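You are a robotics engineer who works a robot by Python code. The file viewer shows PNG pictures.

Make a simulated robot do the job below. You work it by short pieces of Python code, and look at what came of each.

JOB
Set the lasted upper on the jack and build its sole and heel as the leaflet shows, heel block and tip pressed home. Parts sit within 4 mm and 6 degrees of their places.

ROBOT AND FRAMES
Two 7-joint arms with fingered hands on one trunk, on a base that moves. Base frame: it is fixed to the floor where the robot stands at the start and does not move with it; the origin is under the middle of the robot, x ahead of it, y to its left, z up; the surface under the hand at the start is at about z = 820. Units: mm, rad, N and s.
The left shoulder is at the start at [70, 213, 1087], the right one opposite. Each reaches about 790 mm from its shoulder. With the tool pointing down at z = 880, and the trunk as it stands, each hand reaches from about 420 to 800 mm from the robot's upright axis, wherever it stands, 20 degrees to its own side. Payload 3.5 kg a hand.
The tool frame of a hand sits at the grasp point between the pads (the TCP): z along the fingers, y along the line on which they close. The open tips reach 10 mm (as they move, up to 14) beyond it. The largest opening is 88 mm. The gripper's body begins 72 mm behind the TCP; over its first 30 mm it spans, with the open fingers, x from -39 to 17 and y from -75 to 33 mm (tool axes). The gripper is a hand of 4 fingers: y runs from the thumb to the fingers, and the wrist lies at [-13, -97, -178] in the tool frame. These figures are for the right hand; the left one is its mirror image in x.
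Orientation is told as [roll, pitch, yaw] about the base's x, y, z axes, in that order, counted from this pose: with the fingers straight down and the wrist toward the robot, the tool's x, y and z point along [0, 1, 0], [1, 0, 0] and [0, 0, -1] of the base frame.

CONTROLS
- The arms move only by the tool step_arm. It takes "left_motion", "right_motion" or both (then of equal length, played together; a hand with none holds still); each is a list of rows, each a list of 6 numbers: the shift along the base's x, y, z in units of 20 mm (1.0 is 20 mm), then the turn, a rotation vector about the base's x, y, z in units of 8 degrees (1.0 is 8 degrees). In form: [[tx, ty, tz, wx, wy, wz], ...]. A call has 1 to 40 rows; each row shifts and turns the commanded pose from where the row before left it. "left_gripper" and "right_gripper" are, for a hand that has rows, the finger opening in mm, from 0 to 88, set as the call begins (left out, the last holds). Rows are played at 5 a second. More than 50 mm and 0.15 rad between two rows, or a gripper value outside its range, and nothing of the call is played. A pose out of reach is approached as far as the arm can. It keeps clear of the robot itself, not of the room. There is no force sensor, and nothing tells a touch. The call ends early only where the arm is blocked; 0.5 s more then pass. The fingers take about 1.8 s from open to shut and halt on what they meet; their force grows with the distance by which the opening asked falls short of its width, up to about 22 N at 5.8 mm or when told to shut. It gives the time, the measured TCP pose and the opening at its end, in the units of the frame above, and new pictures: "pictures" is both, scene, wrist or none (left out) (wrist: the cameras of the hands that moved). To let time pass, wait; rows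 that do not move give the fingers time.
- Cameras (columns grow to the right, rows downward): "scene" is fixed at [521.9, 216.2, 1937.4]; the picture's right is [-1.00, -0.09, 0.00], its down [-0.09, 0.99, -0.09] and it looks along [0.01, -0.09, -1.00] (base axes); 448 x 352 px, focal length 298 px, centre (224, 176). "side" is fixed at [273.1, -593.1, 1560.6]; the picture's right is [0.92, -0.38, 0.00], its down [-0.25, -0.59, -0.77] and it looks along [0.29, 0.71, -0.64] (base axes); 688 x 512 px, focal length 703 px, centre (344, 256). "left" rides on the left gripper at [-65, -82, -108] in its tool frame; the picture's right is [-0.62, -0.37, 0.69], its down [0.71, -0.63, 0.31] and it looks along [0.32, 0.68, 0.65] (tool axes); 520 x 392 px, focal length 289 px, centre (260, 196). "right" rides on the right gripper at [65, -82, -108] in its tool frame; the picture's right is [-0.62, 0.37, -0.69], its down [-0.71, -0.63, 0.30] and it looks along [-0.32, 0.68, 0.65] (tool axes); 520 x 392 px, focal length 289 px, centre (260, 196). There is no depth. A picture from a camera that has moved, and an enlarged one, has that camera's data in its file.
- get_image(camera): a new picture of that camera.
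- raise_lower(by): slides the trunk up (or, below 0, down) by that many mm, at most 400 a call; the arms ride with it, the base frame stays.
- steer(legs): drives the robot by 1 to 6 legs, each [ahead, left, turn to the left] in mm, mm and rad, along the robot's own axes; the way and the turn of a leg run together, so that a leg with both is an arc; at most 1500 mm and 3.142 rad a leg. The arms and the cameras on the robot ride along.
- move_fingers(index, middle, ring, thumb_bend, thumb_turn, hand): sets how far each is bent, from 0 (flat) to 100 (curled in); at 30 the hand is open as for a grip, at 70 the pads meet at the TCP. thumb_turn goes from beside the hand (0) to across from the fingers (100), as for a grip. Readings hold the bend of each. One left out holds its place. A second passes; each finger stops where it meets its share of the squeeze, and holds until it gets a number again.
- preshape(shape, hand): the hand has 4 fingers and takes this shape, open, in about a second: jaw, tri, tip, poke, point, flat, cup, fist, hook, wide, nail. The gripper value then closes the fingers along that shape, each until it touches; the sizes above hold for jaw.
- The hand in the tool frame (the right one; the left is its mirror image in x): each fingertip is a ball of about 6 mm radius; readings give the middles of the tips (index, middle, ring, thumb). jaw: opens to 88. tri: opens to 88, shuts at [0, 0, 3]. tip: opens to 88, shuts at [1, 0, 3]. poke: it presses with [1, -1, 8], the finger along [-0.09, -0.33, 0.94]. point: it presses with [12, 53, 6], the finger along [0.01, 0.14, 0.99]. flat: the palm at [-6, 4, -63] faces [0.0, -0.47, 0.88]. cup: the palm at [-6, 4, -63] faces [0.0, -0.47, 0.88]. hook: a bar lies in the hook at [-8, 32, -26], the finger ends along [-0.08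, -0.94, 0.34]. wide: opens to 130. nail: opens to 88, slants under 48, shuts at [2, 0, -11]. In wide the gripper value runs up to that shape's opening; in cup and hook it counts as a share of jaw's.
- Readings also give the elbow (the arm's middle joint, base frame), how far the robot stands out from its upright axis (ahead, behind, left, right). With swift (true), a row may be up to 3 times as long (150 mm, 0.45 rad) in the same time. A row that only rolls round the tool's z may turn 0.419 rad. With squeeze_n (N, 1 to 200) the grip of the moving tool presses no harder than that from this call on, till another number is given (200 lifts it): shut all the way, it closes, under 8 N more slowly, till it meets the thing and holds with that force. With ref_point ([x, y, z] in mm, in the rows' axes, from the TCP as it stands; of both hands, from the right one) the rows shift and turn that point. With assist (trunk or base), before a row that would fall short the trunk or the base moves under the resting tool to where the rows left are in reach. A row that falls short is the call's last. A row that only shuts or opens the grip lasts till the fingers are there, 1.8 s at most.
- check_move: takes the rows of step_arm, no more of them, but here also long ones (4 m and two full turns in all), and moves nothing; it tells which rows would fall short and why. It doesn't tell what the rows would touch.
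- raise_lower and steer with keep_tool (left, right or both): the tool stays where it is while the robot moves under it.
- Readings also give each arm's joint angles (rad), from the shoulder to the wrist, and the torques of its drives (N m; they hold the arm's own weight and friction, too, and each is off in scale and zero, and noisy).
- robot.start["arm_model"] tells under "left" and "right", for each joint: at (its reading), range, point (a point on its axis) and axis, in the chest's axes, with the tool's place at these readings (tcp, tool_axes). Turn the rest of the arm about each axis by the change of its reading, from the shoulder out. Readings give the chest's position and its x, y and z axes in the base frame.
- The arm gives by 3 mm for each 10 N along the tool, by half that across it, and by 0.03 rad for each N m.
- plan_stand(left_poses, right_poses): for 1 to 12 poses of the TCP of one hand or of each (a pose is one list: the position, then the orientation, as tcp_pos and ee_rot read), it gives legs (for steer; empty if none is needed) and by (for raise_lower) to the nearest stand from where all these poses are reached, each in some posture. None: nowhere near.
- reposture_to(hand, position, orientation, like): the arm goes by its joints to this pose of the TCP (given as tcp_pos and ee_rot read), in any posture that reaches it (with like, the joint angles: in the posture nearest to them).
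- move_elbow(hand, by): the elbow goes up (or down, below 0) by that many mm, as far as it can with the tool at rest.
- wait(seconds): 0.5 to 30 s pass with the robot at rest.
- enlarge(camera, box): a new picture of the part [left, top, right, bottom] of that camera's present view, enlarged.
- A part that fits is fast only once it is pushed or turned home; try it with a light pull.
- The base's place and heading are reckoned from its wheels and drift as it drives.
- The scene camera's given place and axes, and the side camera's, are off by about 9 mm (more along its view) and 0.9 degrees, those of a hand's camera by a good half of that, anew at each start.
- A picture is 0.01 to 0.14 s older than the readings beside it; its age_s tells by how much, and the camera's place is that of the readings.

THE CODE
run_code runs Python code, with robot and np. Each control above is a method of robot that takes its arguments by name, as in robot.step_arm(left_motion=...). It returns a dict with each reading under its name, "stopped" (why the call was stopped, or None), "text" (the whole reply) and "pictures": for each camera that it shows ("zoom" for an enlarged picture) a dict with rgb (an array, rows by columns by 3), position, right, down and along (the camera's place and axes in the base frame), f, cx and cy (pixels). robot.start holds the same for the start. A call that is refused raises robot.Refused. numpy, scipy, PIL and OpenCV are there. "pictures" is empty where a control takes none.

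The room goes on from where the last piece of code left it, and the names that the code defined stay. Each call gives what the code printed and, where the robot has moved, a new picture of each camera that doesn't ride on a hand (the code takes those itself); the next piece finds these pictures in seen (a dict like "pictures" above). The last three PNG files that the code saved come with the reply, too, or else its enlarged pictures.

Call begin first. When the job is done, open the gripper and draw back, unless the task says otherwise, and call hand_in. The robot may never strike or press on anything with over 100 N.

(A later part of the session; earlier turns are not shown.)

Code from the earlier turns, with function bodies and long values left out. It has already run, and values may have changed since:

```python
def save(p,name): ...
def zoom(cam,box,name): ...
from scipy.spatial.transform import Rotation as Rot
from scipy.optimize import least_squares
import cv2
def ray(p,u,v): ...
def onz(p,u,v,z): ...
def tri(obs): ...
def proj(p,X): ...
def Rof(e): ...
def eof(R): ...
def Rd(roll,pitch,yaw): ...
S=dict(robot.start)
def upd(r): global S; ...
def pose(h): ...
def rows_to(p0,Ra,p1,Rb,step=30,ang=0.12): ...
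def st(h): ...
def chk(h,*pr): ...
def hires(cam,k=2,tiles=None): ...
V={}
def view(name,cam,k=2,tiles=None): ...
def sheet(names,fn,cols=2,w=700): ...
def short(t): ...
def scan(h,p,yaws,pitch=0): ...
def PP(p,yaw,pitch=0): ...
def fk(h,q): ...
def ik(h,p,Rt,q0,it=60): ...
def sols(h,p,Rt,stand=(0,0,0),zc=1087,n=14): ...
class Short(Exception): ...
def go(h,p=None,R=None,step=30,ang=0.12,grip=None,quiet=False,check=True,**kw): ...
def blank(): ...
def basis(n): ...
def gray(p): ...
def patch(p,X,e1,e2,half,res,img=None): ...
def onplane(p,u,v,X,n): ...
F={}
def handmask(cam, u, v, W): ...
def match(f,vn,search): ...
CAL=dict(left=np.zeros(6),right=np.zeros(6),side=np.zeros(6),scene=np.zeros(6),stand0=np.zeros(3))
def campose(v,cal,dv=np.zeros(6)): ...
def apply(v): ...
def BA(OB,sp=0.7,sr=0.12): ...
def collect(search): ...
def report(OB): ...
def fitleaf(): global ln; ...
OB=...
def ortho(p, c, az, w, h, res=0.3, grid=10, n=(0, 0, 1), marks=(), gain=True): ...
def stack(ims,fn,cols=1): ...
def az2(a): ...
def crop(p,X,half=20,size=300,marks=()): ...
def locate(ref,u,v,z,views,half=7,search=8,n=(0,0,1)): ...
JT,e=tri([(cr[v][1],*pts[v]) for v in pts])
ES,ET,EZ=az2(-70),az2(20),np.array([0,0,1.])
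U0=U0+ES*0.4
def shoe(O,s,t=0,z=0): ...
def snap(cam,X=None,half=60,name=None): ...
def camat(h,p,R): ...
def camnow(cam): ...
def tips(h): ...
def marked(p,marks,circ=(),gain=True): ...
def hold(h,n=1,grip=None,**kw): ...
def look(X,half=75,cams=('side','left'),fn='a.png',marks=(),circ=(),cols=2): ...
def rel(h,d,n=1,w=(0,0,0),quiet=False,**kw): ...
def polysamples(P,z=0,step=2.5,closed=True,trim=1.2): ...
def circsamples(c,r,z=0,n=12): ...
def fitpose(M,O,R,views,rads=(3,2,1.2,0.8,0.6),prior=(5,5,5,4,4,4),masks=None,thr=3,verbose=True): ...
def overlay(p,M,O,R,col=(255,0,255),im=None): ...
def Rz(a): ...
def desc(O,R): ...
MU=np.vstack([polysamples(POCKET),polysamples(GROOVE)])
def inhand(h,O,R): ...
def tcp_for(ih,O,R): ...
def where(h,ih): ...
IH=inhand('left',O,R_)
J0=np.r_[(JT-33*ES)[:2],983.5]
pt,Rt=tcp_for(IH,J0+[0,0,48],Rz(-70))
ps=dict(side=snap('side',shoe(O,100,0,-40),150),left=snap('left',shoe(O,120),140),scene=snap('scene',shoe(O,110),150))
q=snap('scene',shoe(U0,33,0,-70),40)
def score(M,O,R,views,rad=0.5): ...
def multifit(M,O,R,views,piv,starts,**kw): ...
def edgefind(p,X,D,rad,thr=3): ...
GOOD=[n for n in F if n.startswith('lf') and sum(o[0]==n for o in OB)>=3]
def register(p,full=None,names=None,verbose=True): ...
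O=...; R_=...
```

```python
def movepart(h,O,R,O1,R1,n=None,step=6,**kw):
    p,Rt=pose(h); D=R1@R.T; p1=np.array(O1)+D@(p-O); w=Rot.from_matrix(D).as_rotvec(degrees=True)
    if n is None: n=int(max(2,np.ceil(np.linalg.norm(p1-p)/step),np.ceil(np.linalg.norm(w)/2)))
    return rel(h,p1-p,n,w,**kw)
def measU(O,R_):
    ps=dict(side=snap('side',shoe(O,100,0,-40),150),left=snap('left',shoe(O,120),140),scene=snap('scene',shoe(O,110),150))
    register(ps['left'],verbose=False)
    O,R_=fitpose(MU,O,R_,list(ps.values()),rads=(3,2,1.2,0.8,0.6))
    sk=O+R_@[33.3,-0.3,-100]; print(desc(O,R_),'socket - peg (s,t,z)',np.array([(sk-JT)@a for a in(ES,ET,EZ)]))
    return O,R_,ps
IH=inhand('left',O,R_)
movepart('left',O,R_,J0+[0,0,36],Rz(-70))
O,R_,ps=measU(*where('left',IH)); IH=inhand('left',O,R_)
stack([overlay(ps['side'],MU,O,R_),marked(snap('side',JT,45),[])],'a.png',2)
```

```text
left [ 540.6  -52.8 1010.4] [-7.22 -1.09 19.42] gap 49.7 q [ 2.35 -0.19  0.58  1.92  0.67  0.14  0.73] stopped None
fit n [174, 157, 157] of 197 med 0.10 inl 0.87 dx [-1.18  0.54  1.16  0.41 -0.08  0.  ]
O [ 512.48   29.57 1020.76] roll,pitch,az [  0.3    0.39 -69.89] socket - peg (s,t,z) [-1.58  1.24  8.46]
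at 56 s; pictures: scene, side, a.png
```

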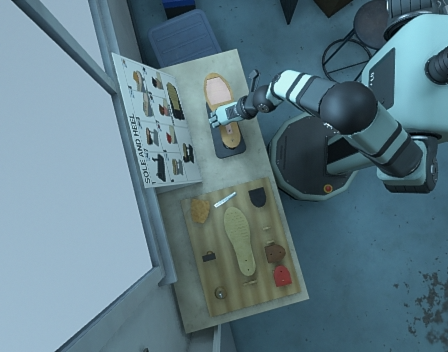

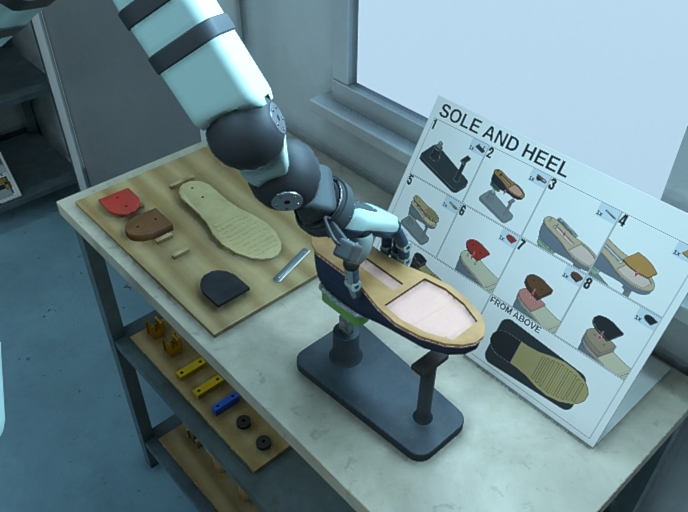

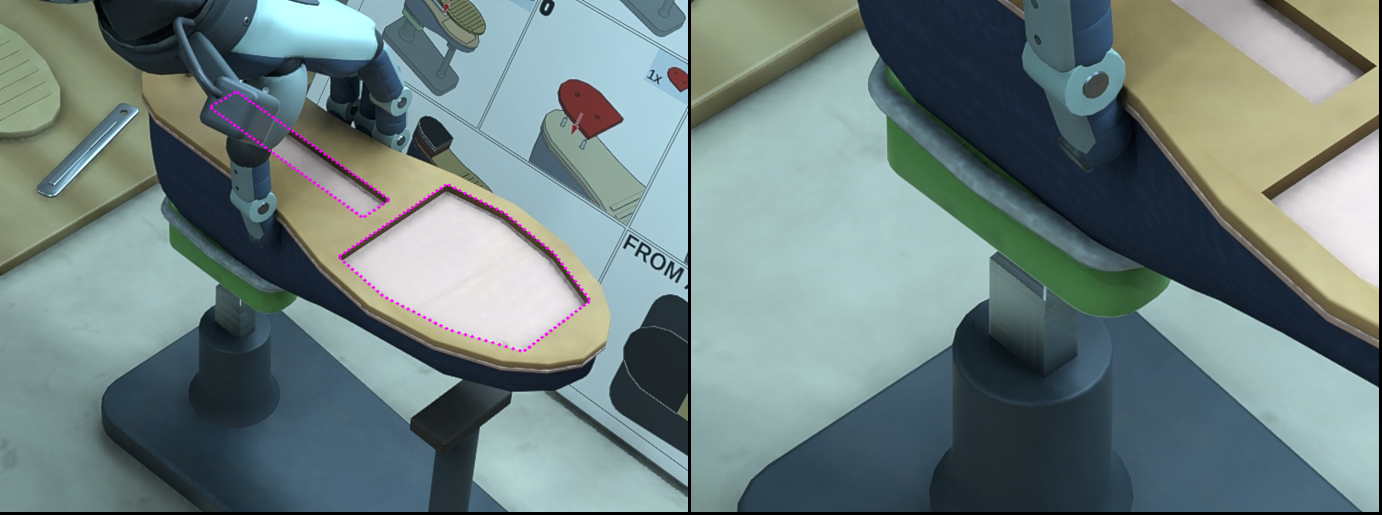

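```python
def force(h):
    q=np.array(S[h+'_joint angles']); x,R,pts,axs=fk(h,q); Jv=np.cross(axs,x-pts)/1000
    return np.array(S[h+'_joint torques']),Jv
print(S['left_joint torques'])
movepart('left',O,R_,J0+[0,0,32],Rz(-70),n=3); print(S['left_joint torques'])
O,R_,ps=measU(*where('left',IH)); IH=inhand('left',O,R_)
movepart('left',O,R_,J0+[0,0,18],Rz(-70),n=6); print(S['left_joint torques'])
O,R_,ps=measU(*where('left',IH)); IH=inhand('left',O,R_)
stack([overlay(ps['side'],MU,O,R_),marked(snap('side',JT,45),[])],'a.png',2)
```

```text
[15.75, 4.71, 1.64, -4.31, 0.72, 1.08, 0.04]
left [ 539.1  -53.5 1006.3] [-7.56 -0.86 19.02] gap 49.5 q [ 2.34 -0.18  0.57  1.92  0.66  0.16  0.73] stopped None
[15.41, 4.25, 2.01, -4.56, 0.8, 1.06, 0.08]
fit n [170, 158, 155] of 197 med 0.11 inl 0.88 dx [ 0.48  0.52  0.08 -0.45  0.08  0.5 ]
O [ 511.05   29.28 1015.37] roll,pitch,az [ -0.16  -0.34 -69.8 ] socket - peg (s,t,z) [-0.51 -0.95  3.49]
left [540.6 -54.4 991.7] [-7.51 -0.86 19.02] gap 49.5 q [ 2.3  -0.2   0.56  1.9   0.66  0.19  0.74] stopped None
[15.28, 3.87, 2.01, -4.49, 0.66, 1.19, 0.16]
fit n [175, 158, 156] of 197 med 0.18 inl 0.76 dx [-0.76 -0.99 -0.91  0.93  0.66 -0.09]
O [ 511.98   27.45 1002.33] roll,pitch,az [ -0.46   0.81 -69.89] socket - peg (s,t,z) [ -0.49  -1.28 -10.21]
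at 59 s; pictures: scene, side, a.png
```

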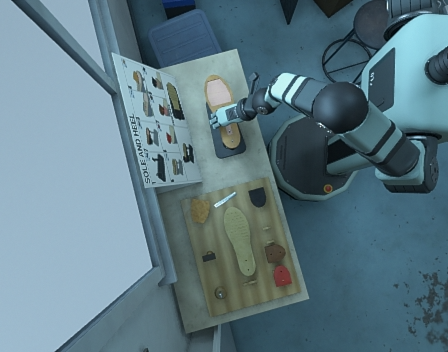

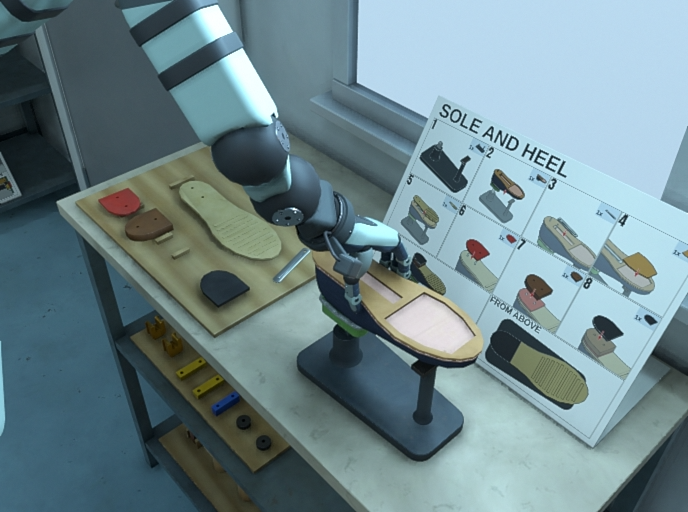

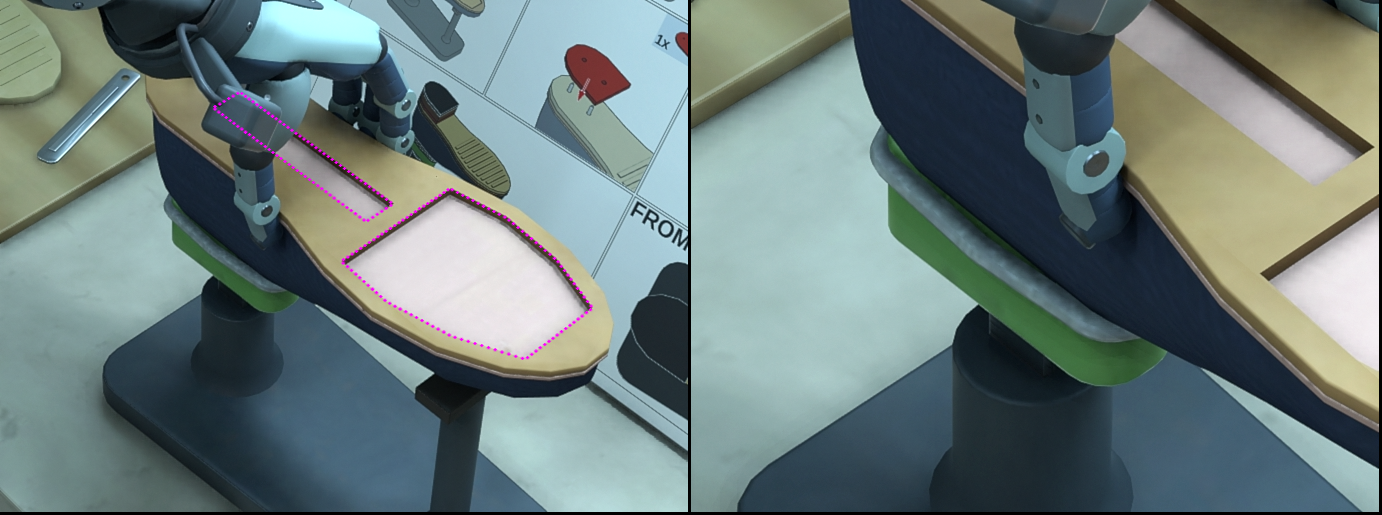

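```python
movepart('left',O,R_,J0+[0,0,6],Rz(-70),n=6); print(S['left_joint torques'])
for i in range(3):
    rel('left',(0,0,-3),2); print(S['left_joint torques'])
O,R_,ps=measU(*where('left',IH))
stack([overlay(ps['side'],MU,O,R_),marked(snap('side',JT,45),[])],'a.png',2)
```

```text
left [540.4 -54.1 982.1] [-7.79 -1.26 19.14] gap 49.9 q [ 2.27 -0.21  0.55  1.9   0.65  0.22  0.75] stopped None
[15.47, 3.72, 1.77, -4.54, 0.78, 1.28, 0.12]
left [539.6 -53.3 978.8] [-7.85 -1.15 19.02] gap 49.9 q [ 2.26 -0.21  0.55  1.9   0.66  0.23  0.75] stopped None
[15.67, 3.47, 2.02, -4.29, 0.75, 1.23, 0.16]
left [540.2 -54.8 975. ] [-7.85 -1.15 19.02] gap 50.0 q [ 2.25 -0.22  0.55  1.9   0.66  0.23  0.76] stopped None
[15.47, 3.6, 2.06, -3.94, 0.75, 1.19, 0.17]
left [539.6 -54.8 974.8] [-7.85 -1.15 19.02] gap 50.0 q [ 2.24 -0.22  0.54  1.89  0.65  0.24  0.75] stopped None
[14.06, 3.99, 2.19, -4.52, 0.28, 1.06, 0.06]
fit n [180, 155, 159] of 197 med 0.10 inl 0.86 dx [-0.73  0.5  -1.46 -0.02 -0.1  -1.36]
O [512.95  28.59 983.33] roll,pitch,az [ -0.09   0.41 -71.25] socket - peg (s,t,z) [ -0.55  -0.1  -28.99]
at 62 s; pictures: scene, side, a.png
```

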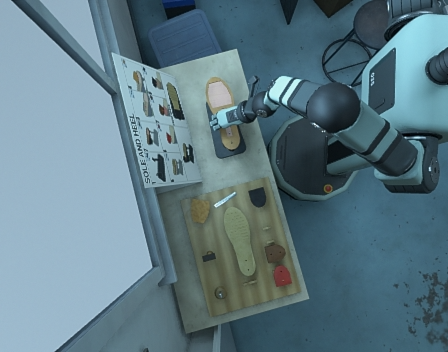

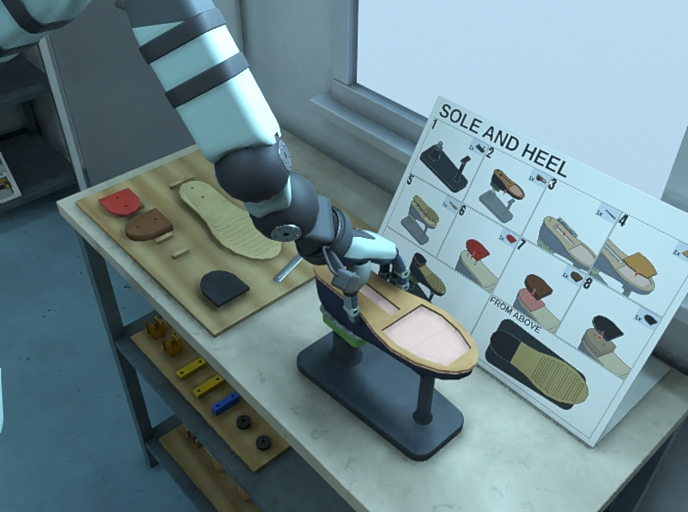

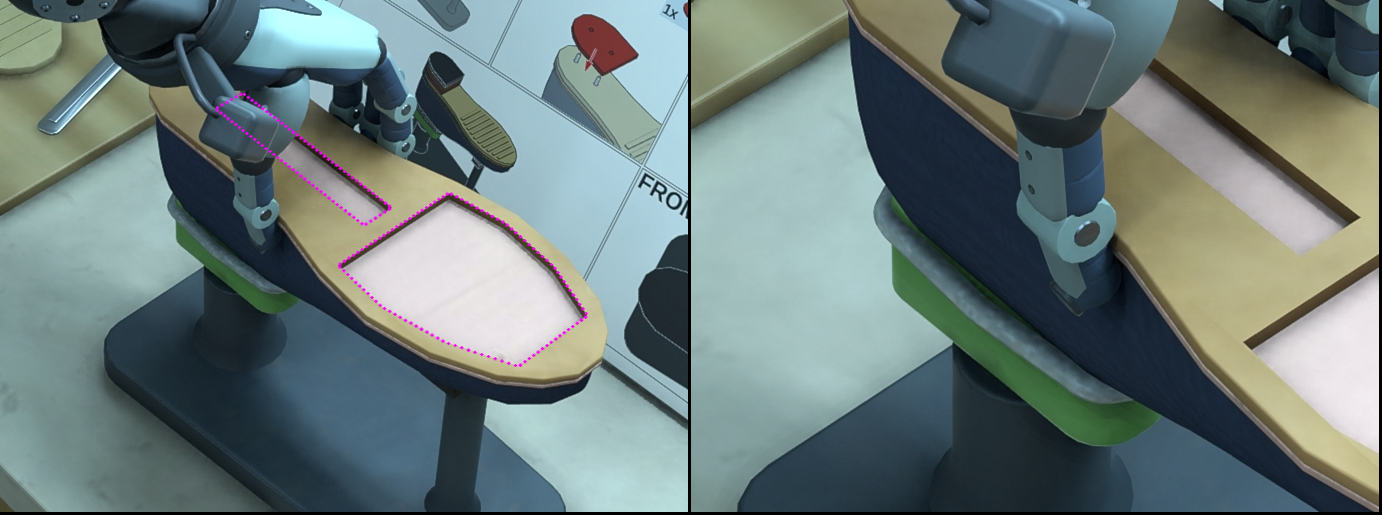

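```python
sk=O+R_@[33.3,0,0]; D=Rz(1.2)
movepart('left',O,R_,sk+D@(O-sk)+[0,0,-1.5],D@R_,n=3); print(S['left_joint torques'])
hold('left',6,85); st('left')
O,R_,ps=measU(O,D@R_)
rel('left',(0,0,70),5)
O,R_,ps=measU(O,R_)
stack([overlay(ps['side'],MU,O,R_),overlay(ps['left'],MU,O,R_)],'a.png',2)
```

```text
left [540.9 -52.4 973.4] [-8.19 -1.32 19.88] gap 49.2 q [ 2.24 -0.22  0.54  1.88  0.66  0.24  0.77] stopped None
[12.28, 3.59, 1.85, -3.53, 0.07, 0.71, 0.05]
left [542.  -53.8 970.1] [-8.19 -1.32 19.88] gap 80.3 q [ 2.23 -0.22  0.54  1.88  0.66  0.24  0.77] stopped None
fit n [176, 157, 155] of 197 med 0.15 inl 0.79 dx [-0.82 -0.1  -0.35 -0.22 -0.09 -0.16]
O [512.45  28.62 982.46] roll,pitch,az [ -0.08   0.17 -70.21] socket - peg (s,t,z) [ -0.31   0.03 -29.72]
left [ 541.4  -53.9 1041.4] [-8.19 -1.32 19.88] gap 80.1 q [ 2.42 -0.14  0.61  1.93  0.68  0.1   0.71] stopped None
fit n [187, 163, 136] of 197 med 0.12 inl 0.83 dx [ 0.06  0.1  -0.04 -0.07 -0.09 -0.1 ]
O [512.7   28.79 982.2 ] roll,pitch,az [ -0.02   0.07 -70.31] socket - peg (s,t,z) [ -0.21   0.38 -29.92]
at 67 s; pictures: scene, side, a.png
```

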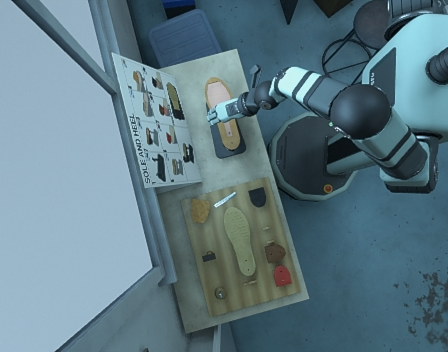

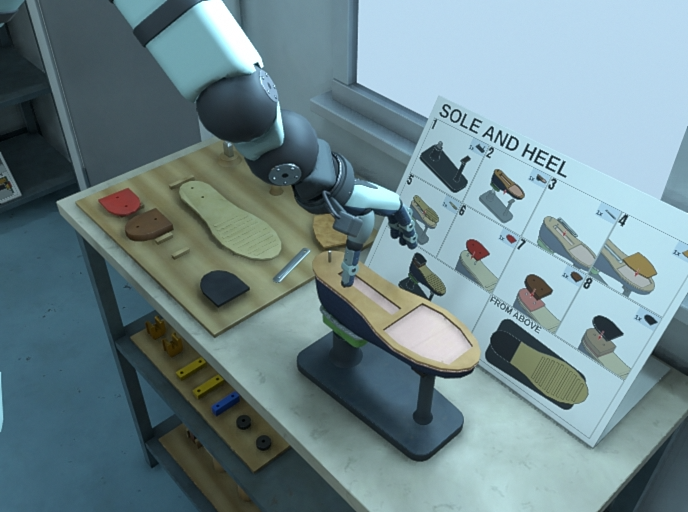

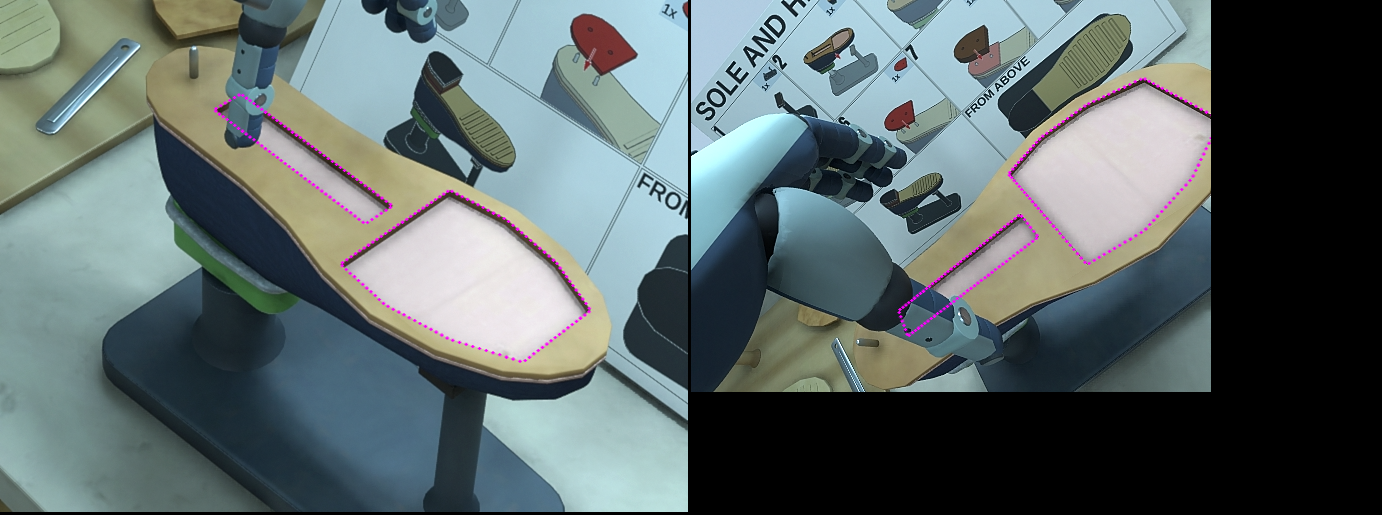

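```python
OJ,RJ=O.copy(),R_.copy()
def J(s,t=0,z=0): return OJ+RJ@np.array([s,t,z],float)
go('left',(500,60,1060),Rd(0,0,-10))
pv=[snap('side',J(20,0,8),40),snap('scene',J(20,0,8),40),snap('left',J(20,0,8),45)]; register(pv[2],full=snap('left'))
crs=[crop(q,J(17,0,10),28,420,marks=[J(0,0,0),J(0,0,18),J(33,0,18)]) for q in pv]
stack([c[0] for c in crs],'a.png',3)
go('left',(505,205,960),Rd(0,0,-55))
r=upd(robot.preshape(shape='nail',hand='left')); print(S['left_fingertips'],S['left_finger_gap'])
hold('left',8,26); print(S['left_fingertips'],S['left_finger_gap'])
K=np.array([514,208,829.5])
pk=[snap('side',K,70),snap('scene',K,70),snap('left',K,70)]
stack([ortho(q,K,-143,110,36,res=0.11,grid=5) for q in pk],'b.png')
```

```text
left [ 497.9   62.5 1057.3] [-0.11  0.   -9.74] gap 80.1 q [ 2.61  0.29  0.33  2.24  0.32  0.22 -0.2 ] stopped None
register 43 [ 0.51 -0.32 -1.19  0.05  0.04 -0.06] med 0.10343010972685426
left [506.7 202.4 961.1] [ -0.34  -0.06 -55.23] gap 80.1 q [ 2.31  0.74 -0.02  1.77 -0.21 -0.39 -1.49] stopped None
[[0.0, 48.9, 2.5], [6.8, -3.2, -36.9], [20.6, -6.6, -44.4], [0.4, -49.6, 0.5]] 82.7
[[-1.9, 18.6, -10.6], [6.6, -2.9, -39.2], [20.3, -5.6, -46.2], [-1.0, -20.0, -11.2]] 26.2
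at 76 s; pictures: scene, side, a.png, b.png
```

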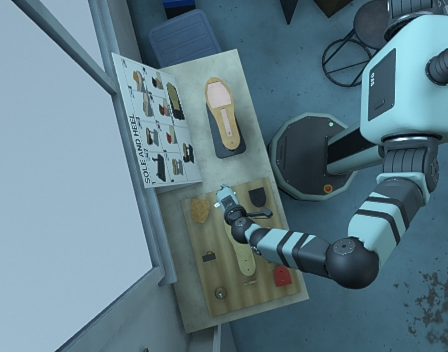

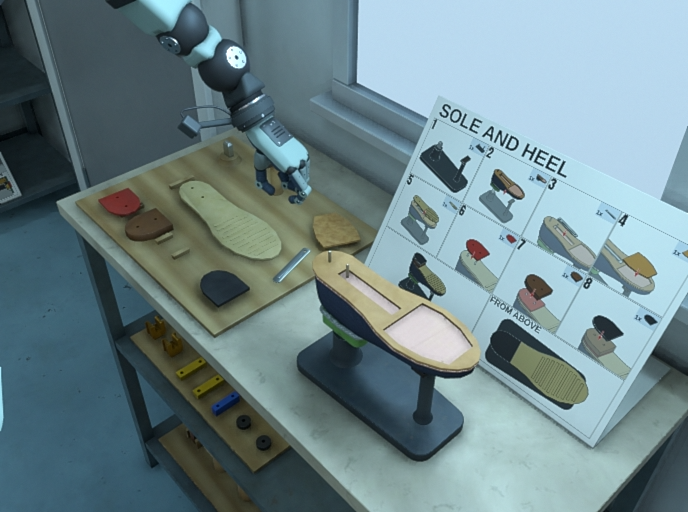

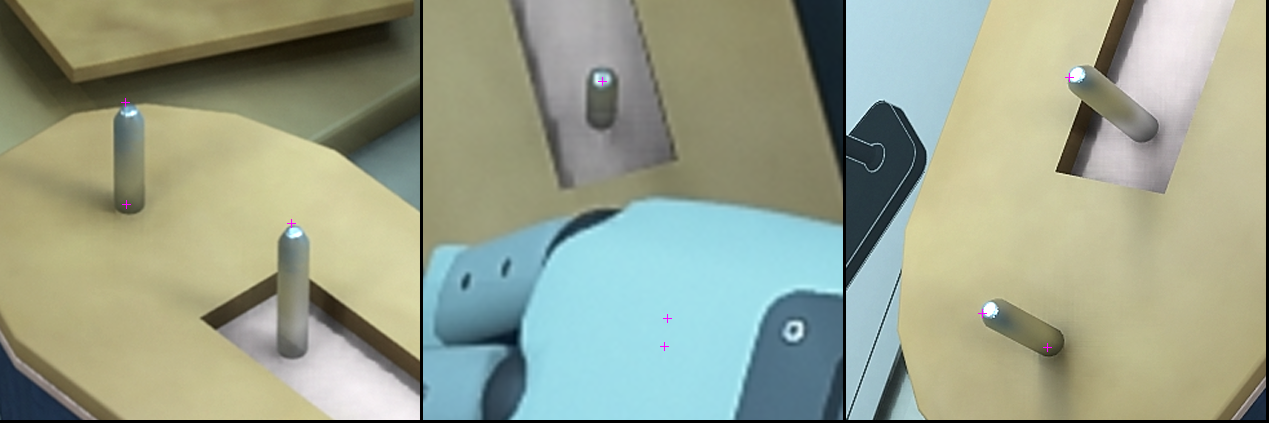

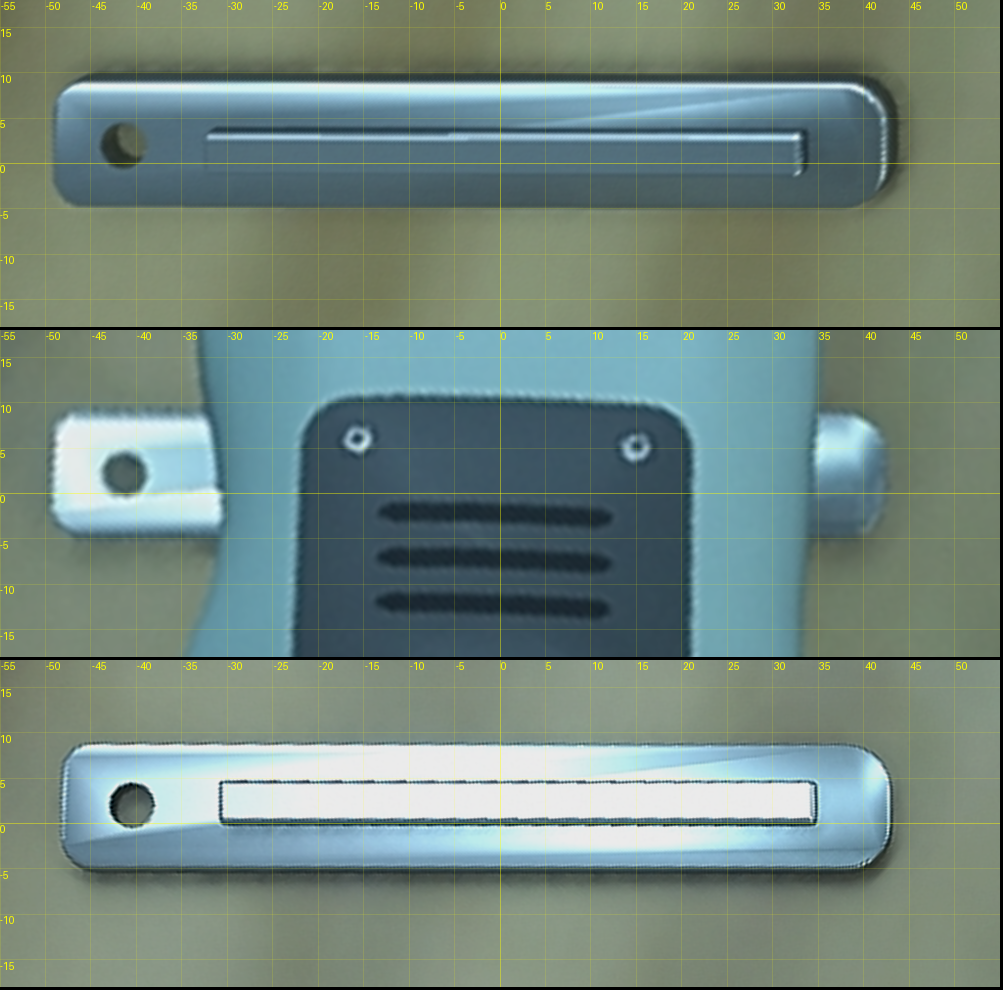

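```python
P1,e=tri([(crs[0][1],129,110),(crs[2][1],990-846,310.5)]); print(RJ.T@(P1-OJ),e)
P2,e=tri([(crs[0][1],294,231),(crs[1][1],602-423,78),(crs[2][1],1077-846,74.5)]); print(RJ.T@(P2-OJ),e)
# shank model: origin hole centre on top face, x toward the toe
MK=np.vstack([polysamples([(-4,-6.7),(78,-6.7)],closed=False),polysamples([(78,6.7),(-4,6.7)],closed=False),polysamples([(-7.7,3.5),(-7.7,-3.5)],closed=False,step=1),polysamples([(83.4,-2.5),(83.4,2.5)],closed=False,step=1,trim=.3),circsamples((0,0),2.5,n=16)*[1,1,1,-1,-1,1]])
OK_=K+az2(-143)*-41.4+az2(-53)*2.1; RK=Rz(-143)
Kc=OK_+RK@[38,0,0]; print(Kc)
hold('left',4,24); FT=np.array(S['left_fingertips']); print(FT)
mid=(FT[0]+FT[3])/2; Rg=Rd(0,0,-53)
pg=np.r_[Kc[:2],827+6+8]-Rg@mid
go('left',pg+[0,0,30],Rg,step=20); go('left',pg,Rg,step=8); print(S['left_joint torques'])
T=tips('left')
ps=look(Kc+[0,0,8],45,cams=('side','left'),circ=[T[0],T[3]],marks=[Kc])
```

```text
[ 0.8  -0.25 17.23] [0.13 0.13]
[33.71 -0.17 17.18] [0.11 0.08 0.17]
[517.98 208.37 829.5 ]
[[ -1.6  18.4 -11.1]
 [  7.   -3.3 -39.7]
 [ 21.7  -5.9 -47.3]
 [ -1.6 -18.7 -12.2]]
left [518.5 211.7 858.8] [  0.4   -0.46 -52.77] gap 23.7 q [ 1.9   0.74  0.11  1.54 -0.34 -0.28 -1.51] stopped None
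left [519.8 206.1 830.4] [  0.     0.   -53.29] gap 23.7 q [ 1.77  0.71  0.16  1.45 -0.37 -0.28 -1.5 ] stopped None
[13.11, -1.05, 2.74, -1.86, -0.83, 0.06, -0.02]
at 80 s; pictures: scene, side, a.png
```

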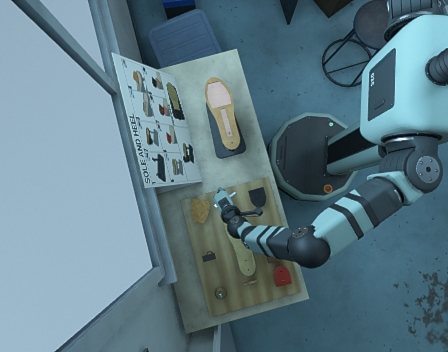

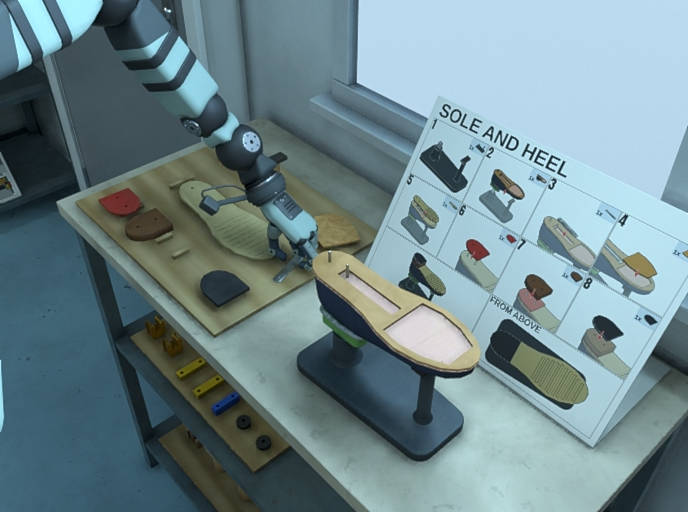

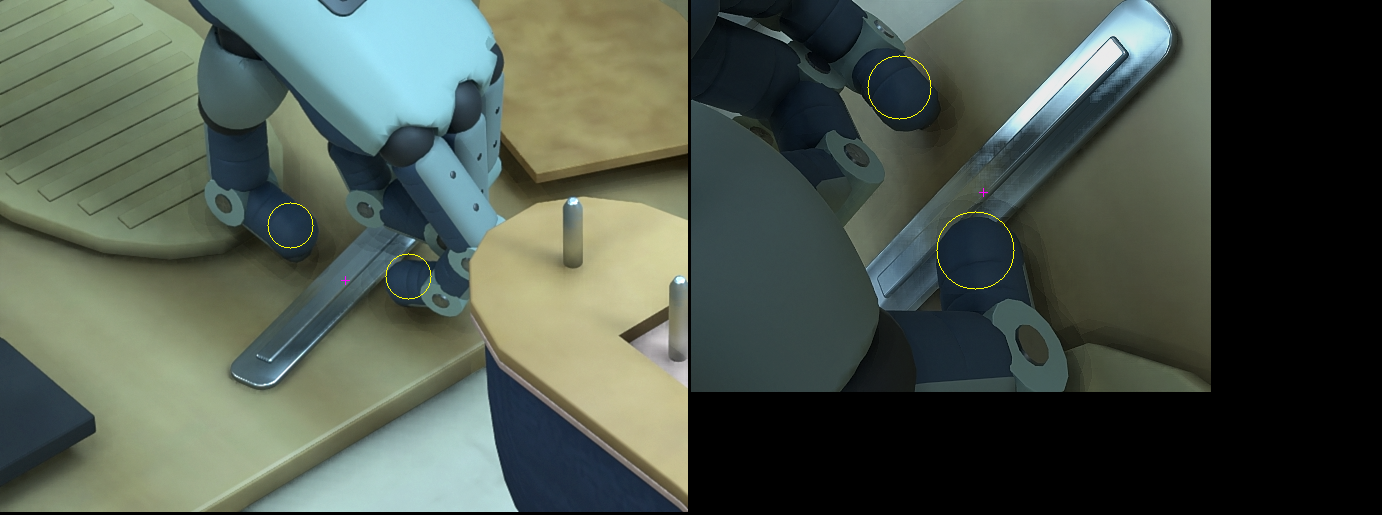

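```python
def avgpose(h,n=4):
    P=[];E=[];T=[]
    for i in range(n):
        hold(h,1); P.append(S[h+'_tcp_pos']); E.append(S[h+'_ee_rot']); T.append(S[h+'_joint torques'])
    return np.mean(P,0),np.mean(E,0),np.mean(T,0)
print(pg); d=pg-pose('left')[0]; d[2]=0; print(d)
rel('left',d*0.8+[0,0,-3],2)
for i in range(4):
    rel('left',(0,0,-1.3),2,quiet=True); FT=np.array(S['left_fingertips']); print(S['left_tcp_pos'],S['left_joint torques'],FT[0],FT[3],S['left_finger_gap'])
T=tips('left')
ps=look(Kc+[0,0,4],35,cams=('side','left'),marks=[Kc])
```

```text
[519.35 209.21 829.35]
[-0.45  3.11  0.  ]
left [519.2 208.8 827.5] [  0.     0.   -53.29] gap 23.7 q [ 1.76  0.71  0.16  1.44 -0.38 -0.29 -1.5 ] stopped None
[519.3, 208.5, 827.4] [12.82, -1.99, 2.7, -1.61, -0.69, 0.05, 0.01] [ -1.6  18.4 -11.1] [ -1.3 -19.9 -12.3] 23.7
[519.7, 208.8, 827.0] [10.59, -1.63, 1.93, -1.77, -0.2, 0.02, 0.02] [ -1.6  18.4 -11.1] [ -1.5 -18.8 -11.7] 24.2
[522.7, 208.6, 826.2] [9.84, -1.6, 1.13, -1.05, 0.03, 0.18, -0.06] [ -1.6  18.4 -11.1] [ -1.5 -18.8 -11.7] 23.9
[523.0, 208.8, 826.1] [9.05, -1.46, 1.24, -1.87, 0.24, 0.22, -0.08] [ -1.6  18.4 -11.1] [ -2.4 -18.9 -11. ] 23.9
at 83 s; pictures: scene, side, a.png
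```

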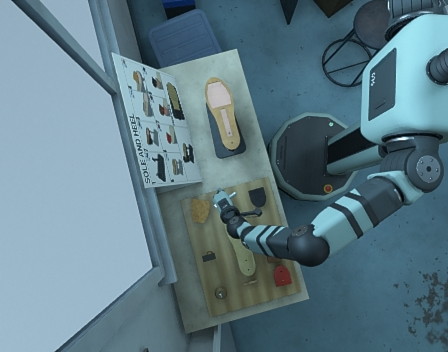

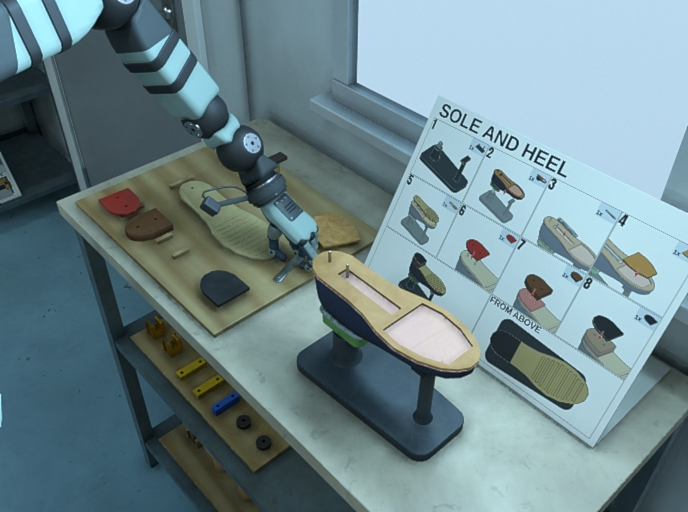

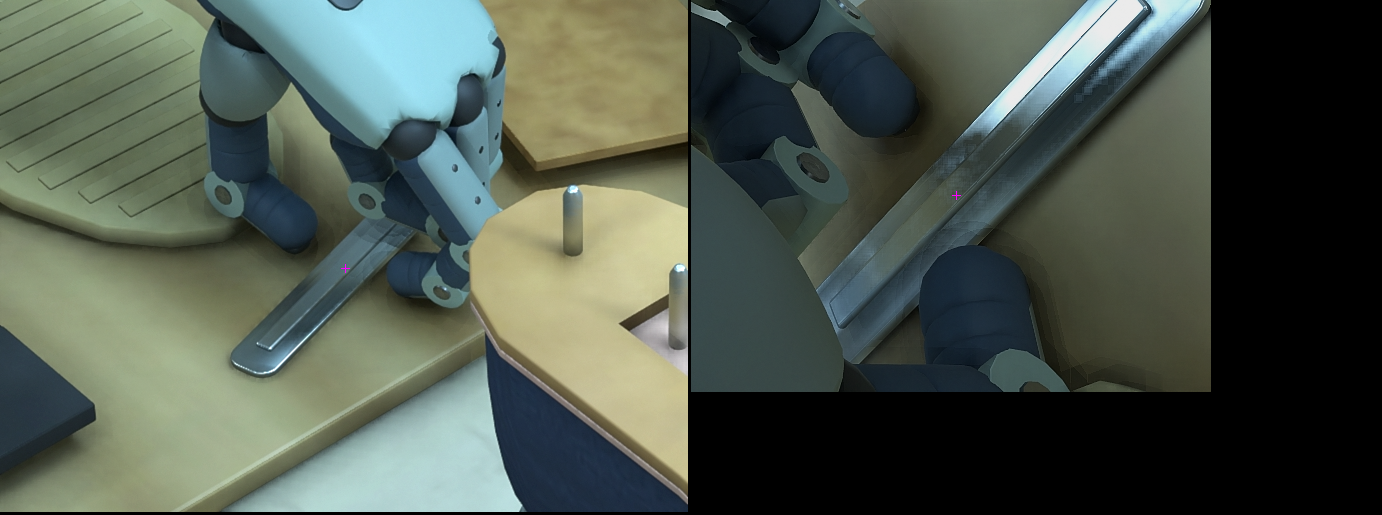

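```python
rel('left',(0,0,2.5),2); print(S['left_joint torques'])
hold('left',6,0,squeeze_n=5); st('left'); print(S['left_fingertips'],S['left_joint torques'])
ps=look(Kc+[0,0,4],50,cams=('side','left'),marks=[Kc])
```

```text
left [522.9 208.7 826.3] [  0.11   0.52 -53.23] gap 23.8 q [ 1.76  0.7   0.16  1.43 -0.37 -0.29 -1.49] stopped None
[11.37, -0.42, 1.15, -1.67, -0.14, 0.19, -0.13]
left [519.3 208.8 824. ] [  0.06   0.23 -53.23] gap 7.4 q [ 1.75  0.71  0.16  1.43 -0.38 -0.29 -1.5 ] stopped None
[[-2.8, 8.5, -8.9], [6.7, -2.7, -47.5], [21.3, -5.2, -53.0], [-1.8, -14.1, -11.4]] [11.49, -1.11, 1.97, -1.55, -0.35, -0.03, -0.02]
at 86 s; pictures: scene, side, a.png
```

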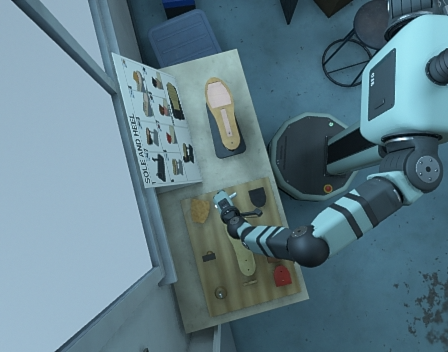

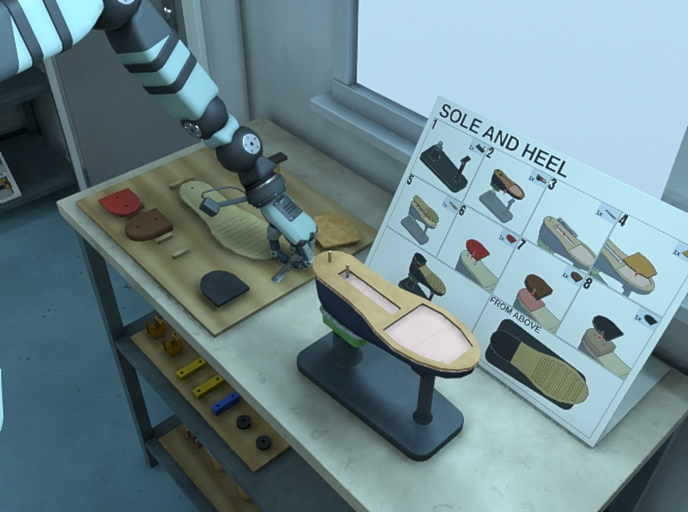

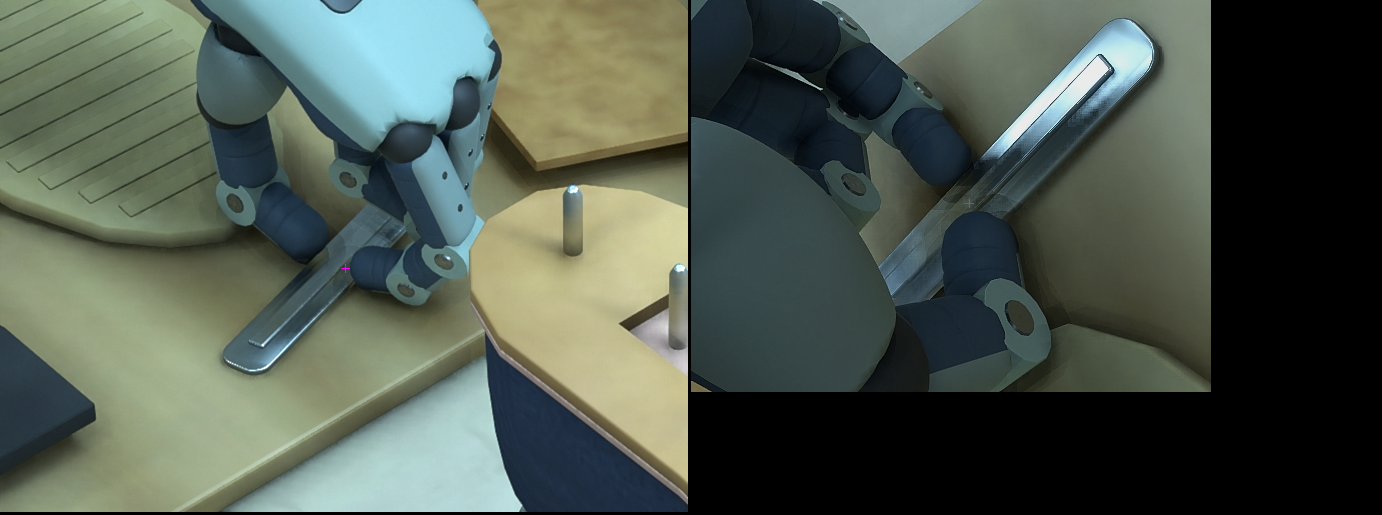

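```python
rel('left',(0,0,24),3); print(S['left_fingertips'])
ps=look(Kc+[0,0,22],60,cams=('side','left'))
```

```text
left [520.8 210.8 849.1] [  0.06   0.23 -53.23] gap 6.8 q [ 1.83  0.74  0.16  1.49 -0.33 -0.3  -1.52] stopped None
[[-2.8, 8.5, -8.9], [6.7, -2.7, -47.5], [20.9, -3.7, -53.7], [-1.8, -14.1, -11.4]]
at 87 s; pictures: scene, side, a.png
```

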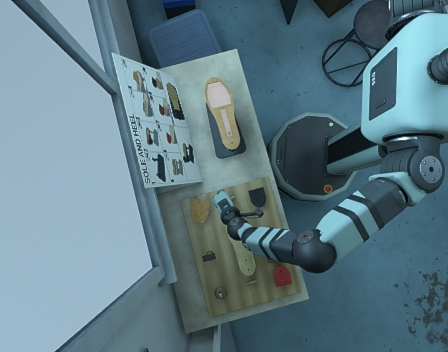

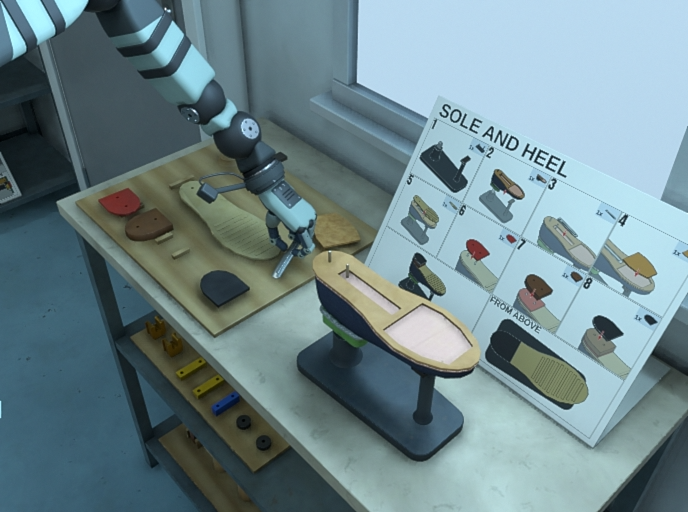

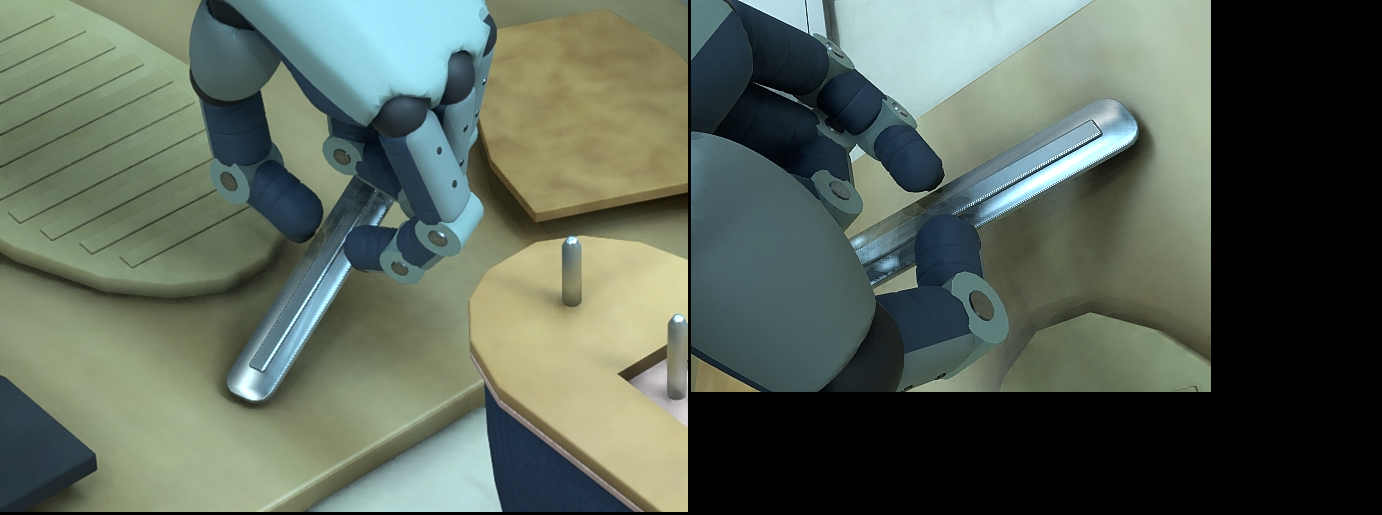

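```python
ps['scene']=snap('scene',Kc,70)
RIB=[(10,-2.3),(75.3,-2.3),(75.3,2.3),(10,2.3)]
toe,e=tri([(ps['side'],249,396),(ps['left'],1131-691,113)]); print('toe end',toe,e)
rb,e=tri([(ps['side'],257,368),(ps['left'],1098-691,127)]); print('rib end',rb,e)
T=tips('left'); print(T[0],T[3])
stack([marked(ps['scene'],[toe],[T[0],T[3]])],'a.png')
```

```text
toe end [483.58 187.58 830.39] [0.9 0.9]
rib end [488.03 191.57 835.92] [0.14 0.14]
[523.66 202.28 857.96] [510.94 220.97 860.55]
at 87 s; pictures: a.png
```

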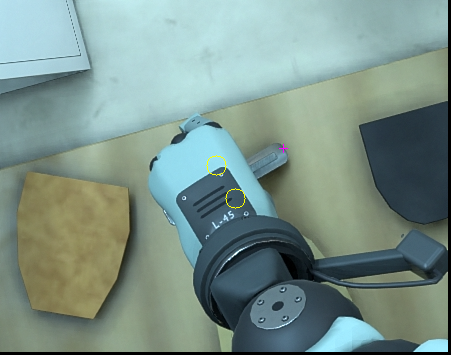

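```python
ek=az2(-143)
rel('left',ek*-2.5+[0,0,-12],4); rel('left',ek*-1.5+[0,0,-11.5],5); print(S['left_joint torques'])
hold('left',5,22); st('left'); print(S['left_fingertips'])
rel('left',(0,0,6),2)
pk=[snap('side',K,70),snap('scene',K,70),snap('left',K,70)]
T=tips('left')
stack([ortho(q,K,-143,120,40,res=0.15,grid=5,marks=[np.r_[T[0][:2],K[2]],np.r_[T[3][:2],K[2]]]) for q in pk],'b.png')
```

```text
left [521.9 212.7 835.3] [ -0.06   0.23 -53.23] gap 2.6 q [ 1.77  0.73  0.18  1.44 -0.34 -0.3  -1.51] stopped None
left [523.6 212.  827.3] [ -0.06   0.11 -53.23] gap 0.0 q [ 1.73  0.72  0.2   1.4  -0.36 -0.31 -1.51] stopped None
[10.8, -1.51, 2.0, -2.09, -0.2, 0.1, -0.03]
left [524.4 210.8 825.7] [  0.06   0.4  -53.29] gap 25.2 q [ 1.73  0.72  0.2   1.4  -0.36 -0.3  -1.51] stopped None
[[-1.8, 16.9, -10.3], [7.3, -2.9, -38.9], [21.0, -6.2, -45.8], [-1.8, -18.4, -12.9]]
left [521.8 212.4 829.8] [  0.11   0.4  -53.23] gap 22.6 q [ 1.75  0.72  0.19  1.42 -0.35 -0.3  -1.51] stopped None
at 92 s; pictures: scene, side, b.png
```

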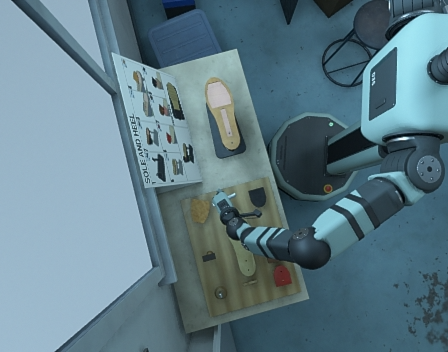

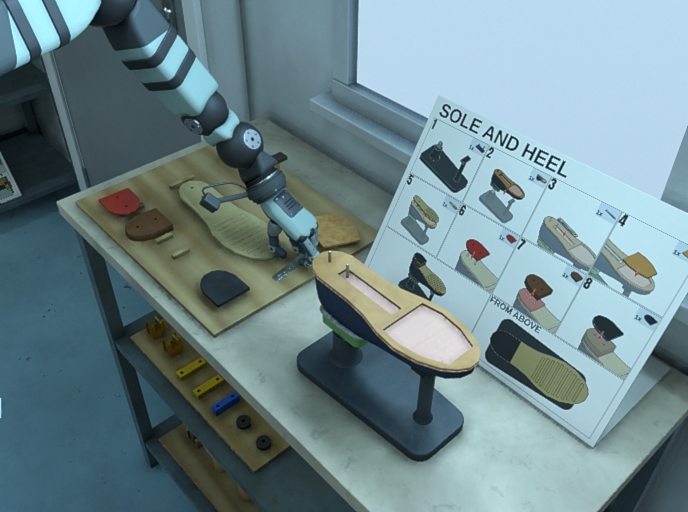

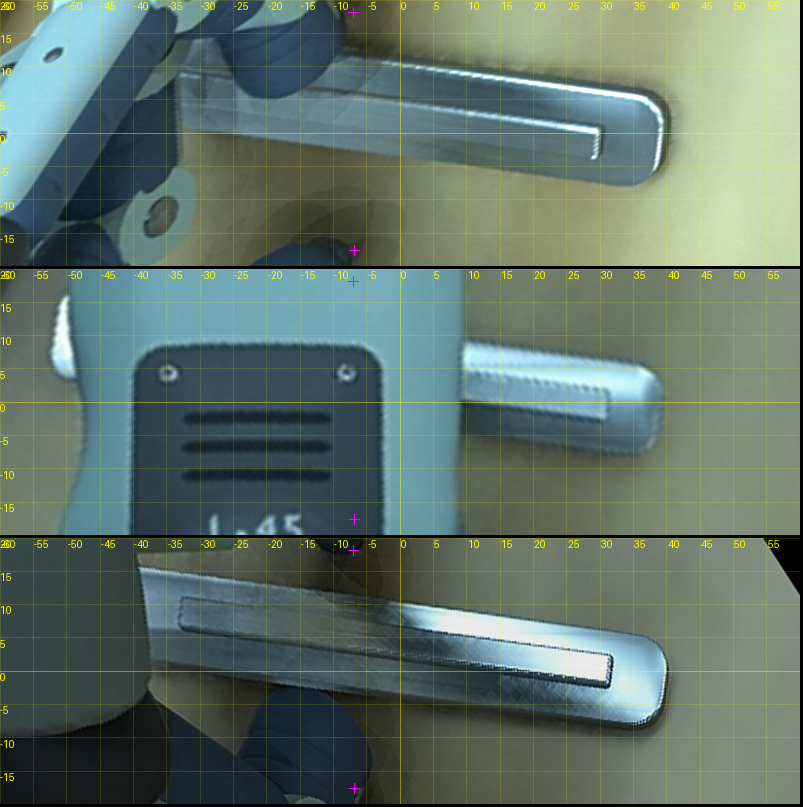

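```python
rel('left',(0,0,40),3)
pp=np.array([450,200,1020.]); dcam=V['SIDE']['position']-pp; dcam/=np.linalg.norm(dcam)
x=-dcam; y=np.cross([0,0,-1.],x); y/=np.linalg.norm(y); Rv=np.stack([x,y,np.cross(x,y)],1); print(np.degrees(eof(Rv)))
go('left',(480,210,960),Rd(0,0,-40))
go('left',pp,Rv)
def profile(g):
    hold('left',5,g); p,R=pose('left'); q=snap('side',p+R@[0,0,-15],40)
    c=p+R@[-2,0,-10]; n=int(70/0.12); gx=(np.arange(n)+.5-n/2)*0.12; gy=(np.arange(int(n*.7))+.5-n*.4)*0.12
    P=c+gx[None,:,None]*R[:,1]+gy[:,None,None]*R[:,2]; uv=proj(q,P)-.5
    im=cv2.remap(marked(q,[]),uv[...,0].astype(np.float32),uv[...,1].astype(np.float32),cv2.INTER_CUBIC)
    im=(255*(im/255)**0.6).astype(np.uint8)
    for a in range(-30,31,5):
        X=int(n/2+a/0.12); cv2.line(im,(X,0),(X,8),(255,255,0),1); cv2.putText(im,str(a),(X-8,20),0,0.35,(255,255,0))
    for a in range(-35,11,5):
        Y=int(n*.4+(a+10)/0.12); cv2.line(im,(0,Y),(8,Y),(255,255,0),1); cv2.putText(im,str(a),(10,Y+4),0,0.35,(255,255,0))
    for t in np.array(S['left_fingertips'])[[0,3]]: cv2.circle(im,(int(n/2+t[1]/.12),int(n*.4+(t[2]+10)/.12)),50,(255,255,0),1)
    print(g,S['left_finger_gap'],S['left_fingertips']); return im
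stack([profile(24),profile(10)],'a.png',2)
```

```text
left [523.5 212.3 871.1] [  0.11   0.29 -53.23] gap 22.2 q [ 1.91  0.74  0.13  1.52 -0.31 -0.32 -1.5 ] stopped None
[-33.61   0.   -12.53]
left [480.6 210.1 960.8] [ -0.23  -0.29 -39.94] gap 22.2 q [ 2.43  0.84 -0.08  1.97 -0.12 -0.12 -1.4 ] stopped None
left [ 447.6  200.7 1019. ] [-33.46   0.29 -12.95] gap 22.2 q [ 2.79  1.07 -0.3   2.02 -0.08 -0.35 -0.84] stopped None
24 24.1 [[-2.4, 18.2, -9.6], [7.3, -2.9, -38.9], [21.0, -6.2, -45.8], [-2.5, -18.7, -11.2]]
10 10.8 [[-3.2, 11.0, -10.4], [5.5, -4.4, -40.4], [21.0, -6.2, -45.8], [-2.9, -12.6, -11.2]]
at 99 s; pictures: scene, side, a.png
```

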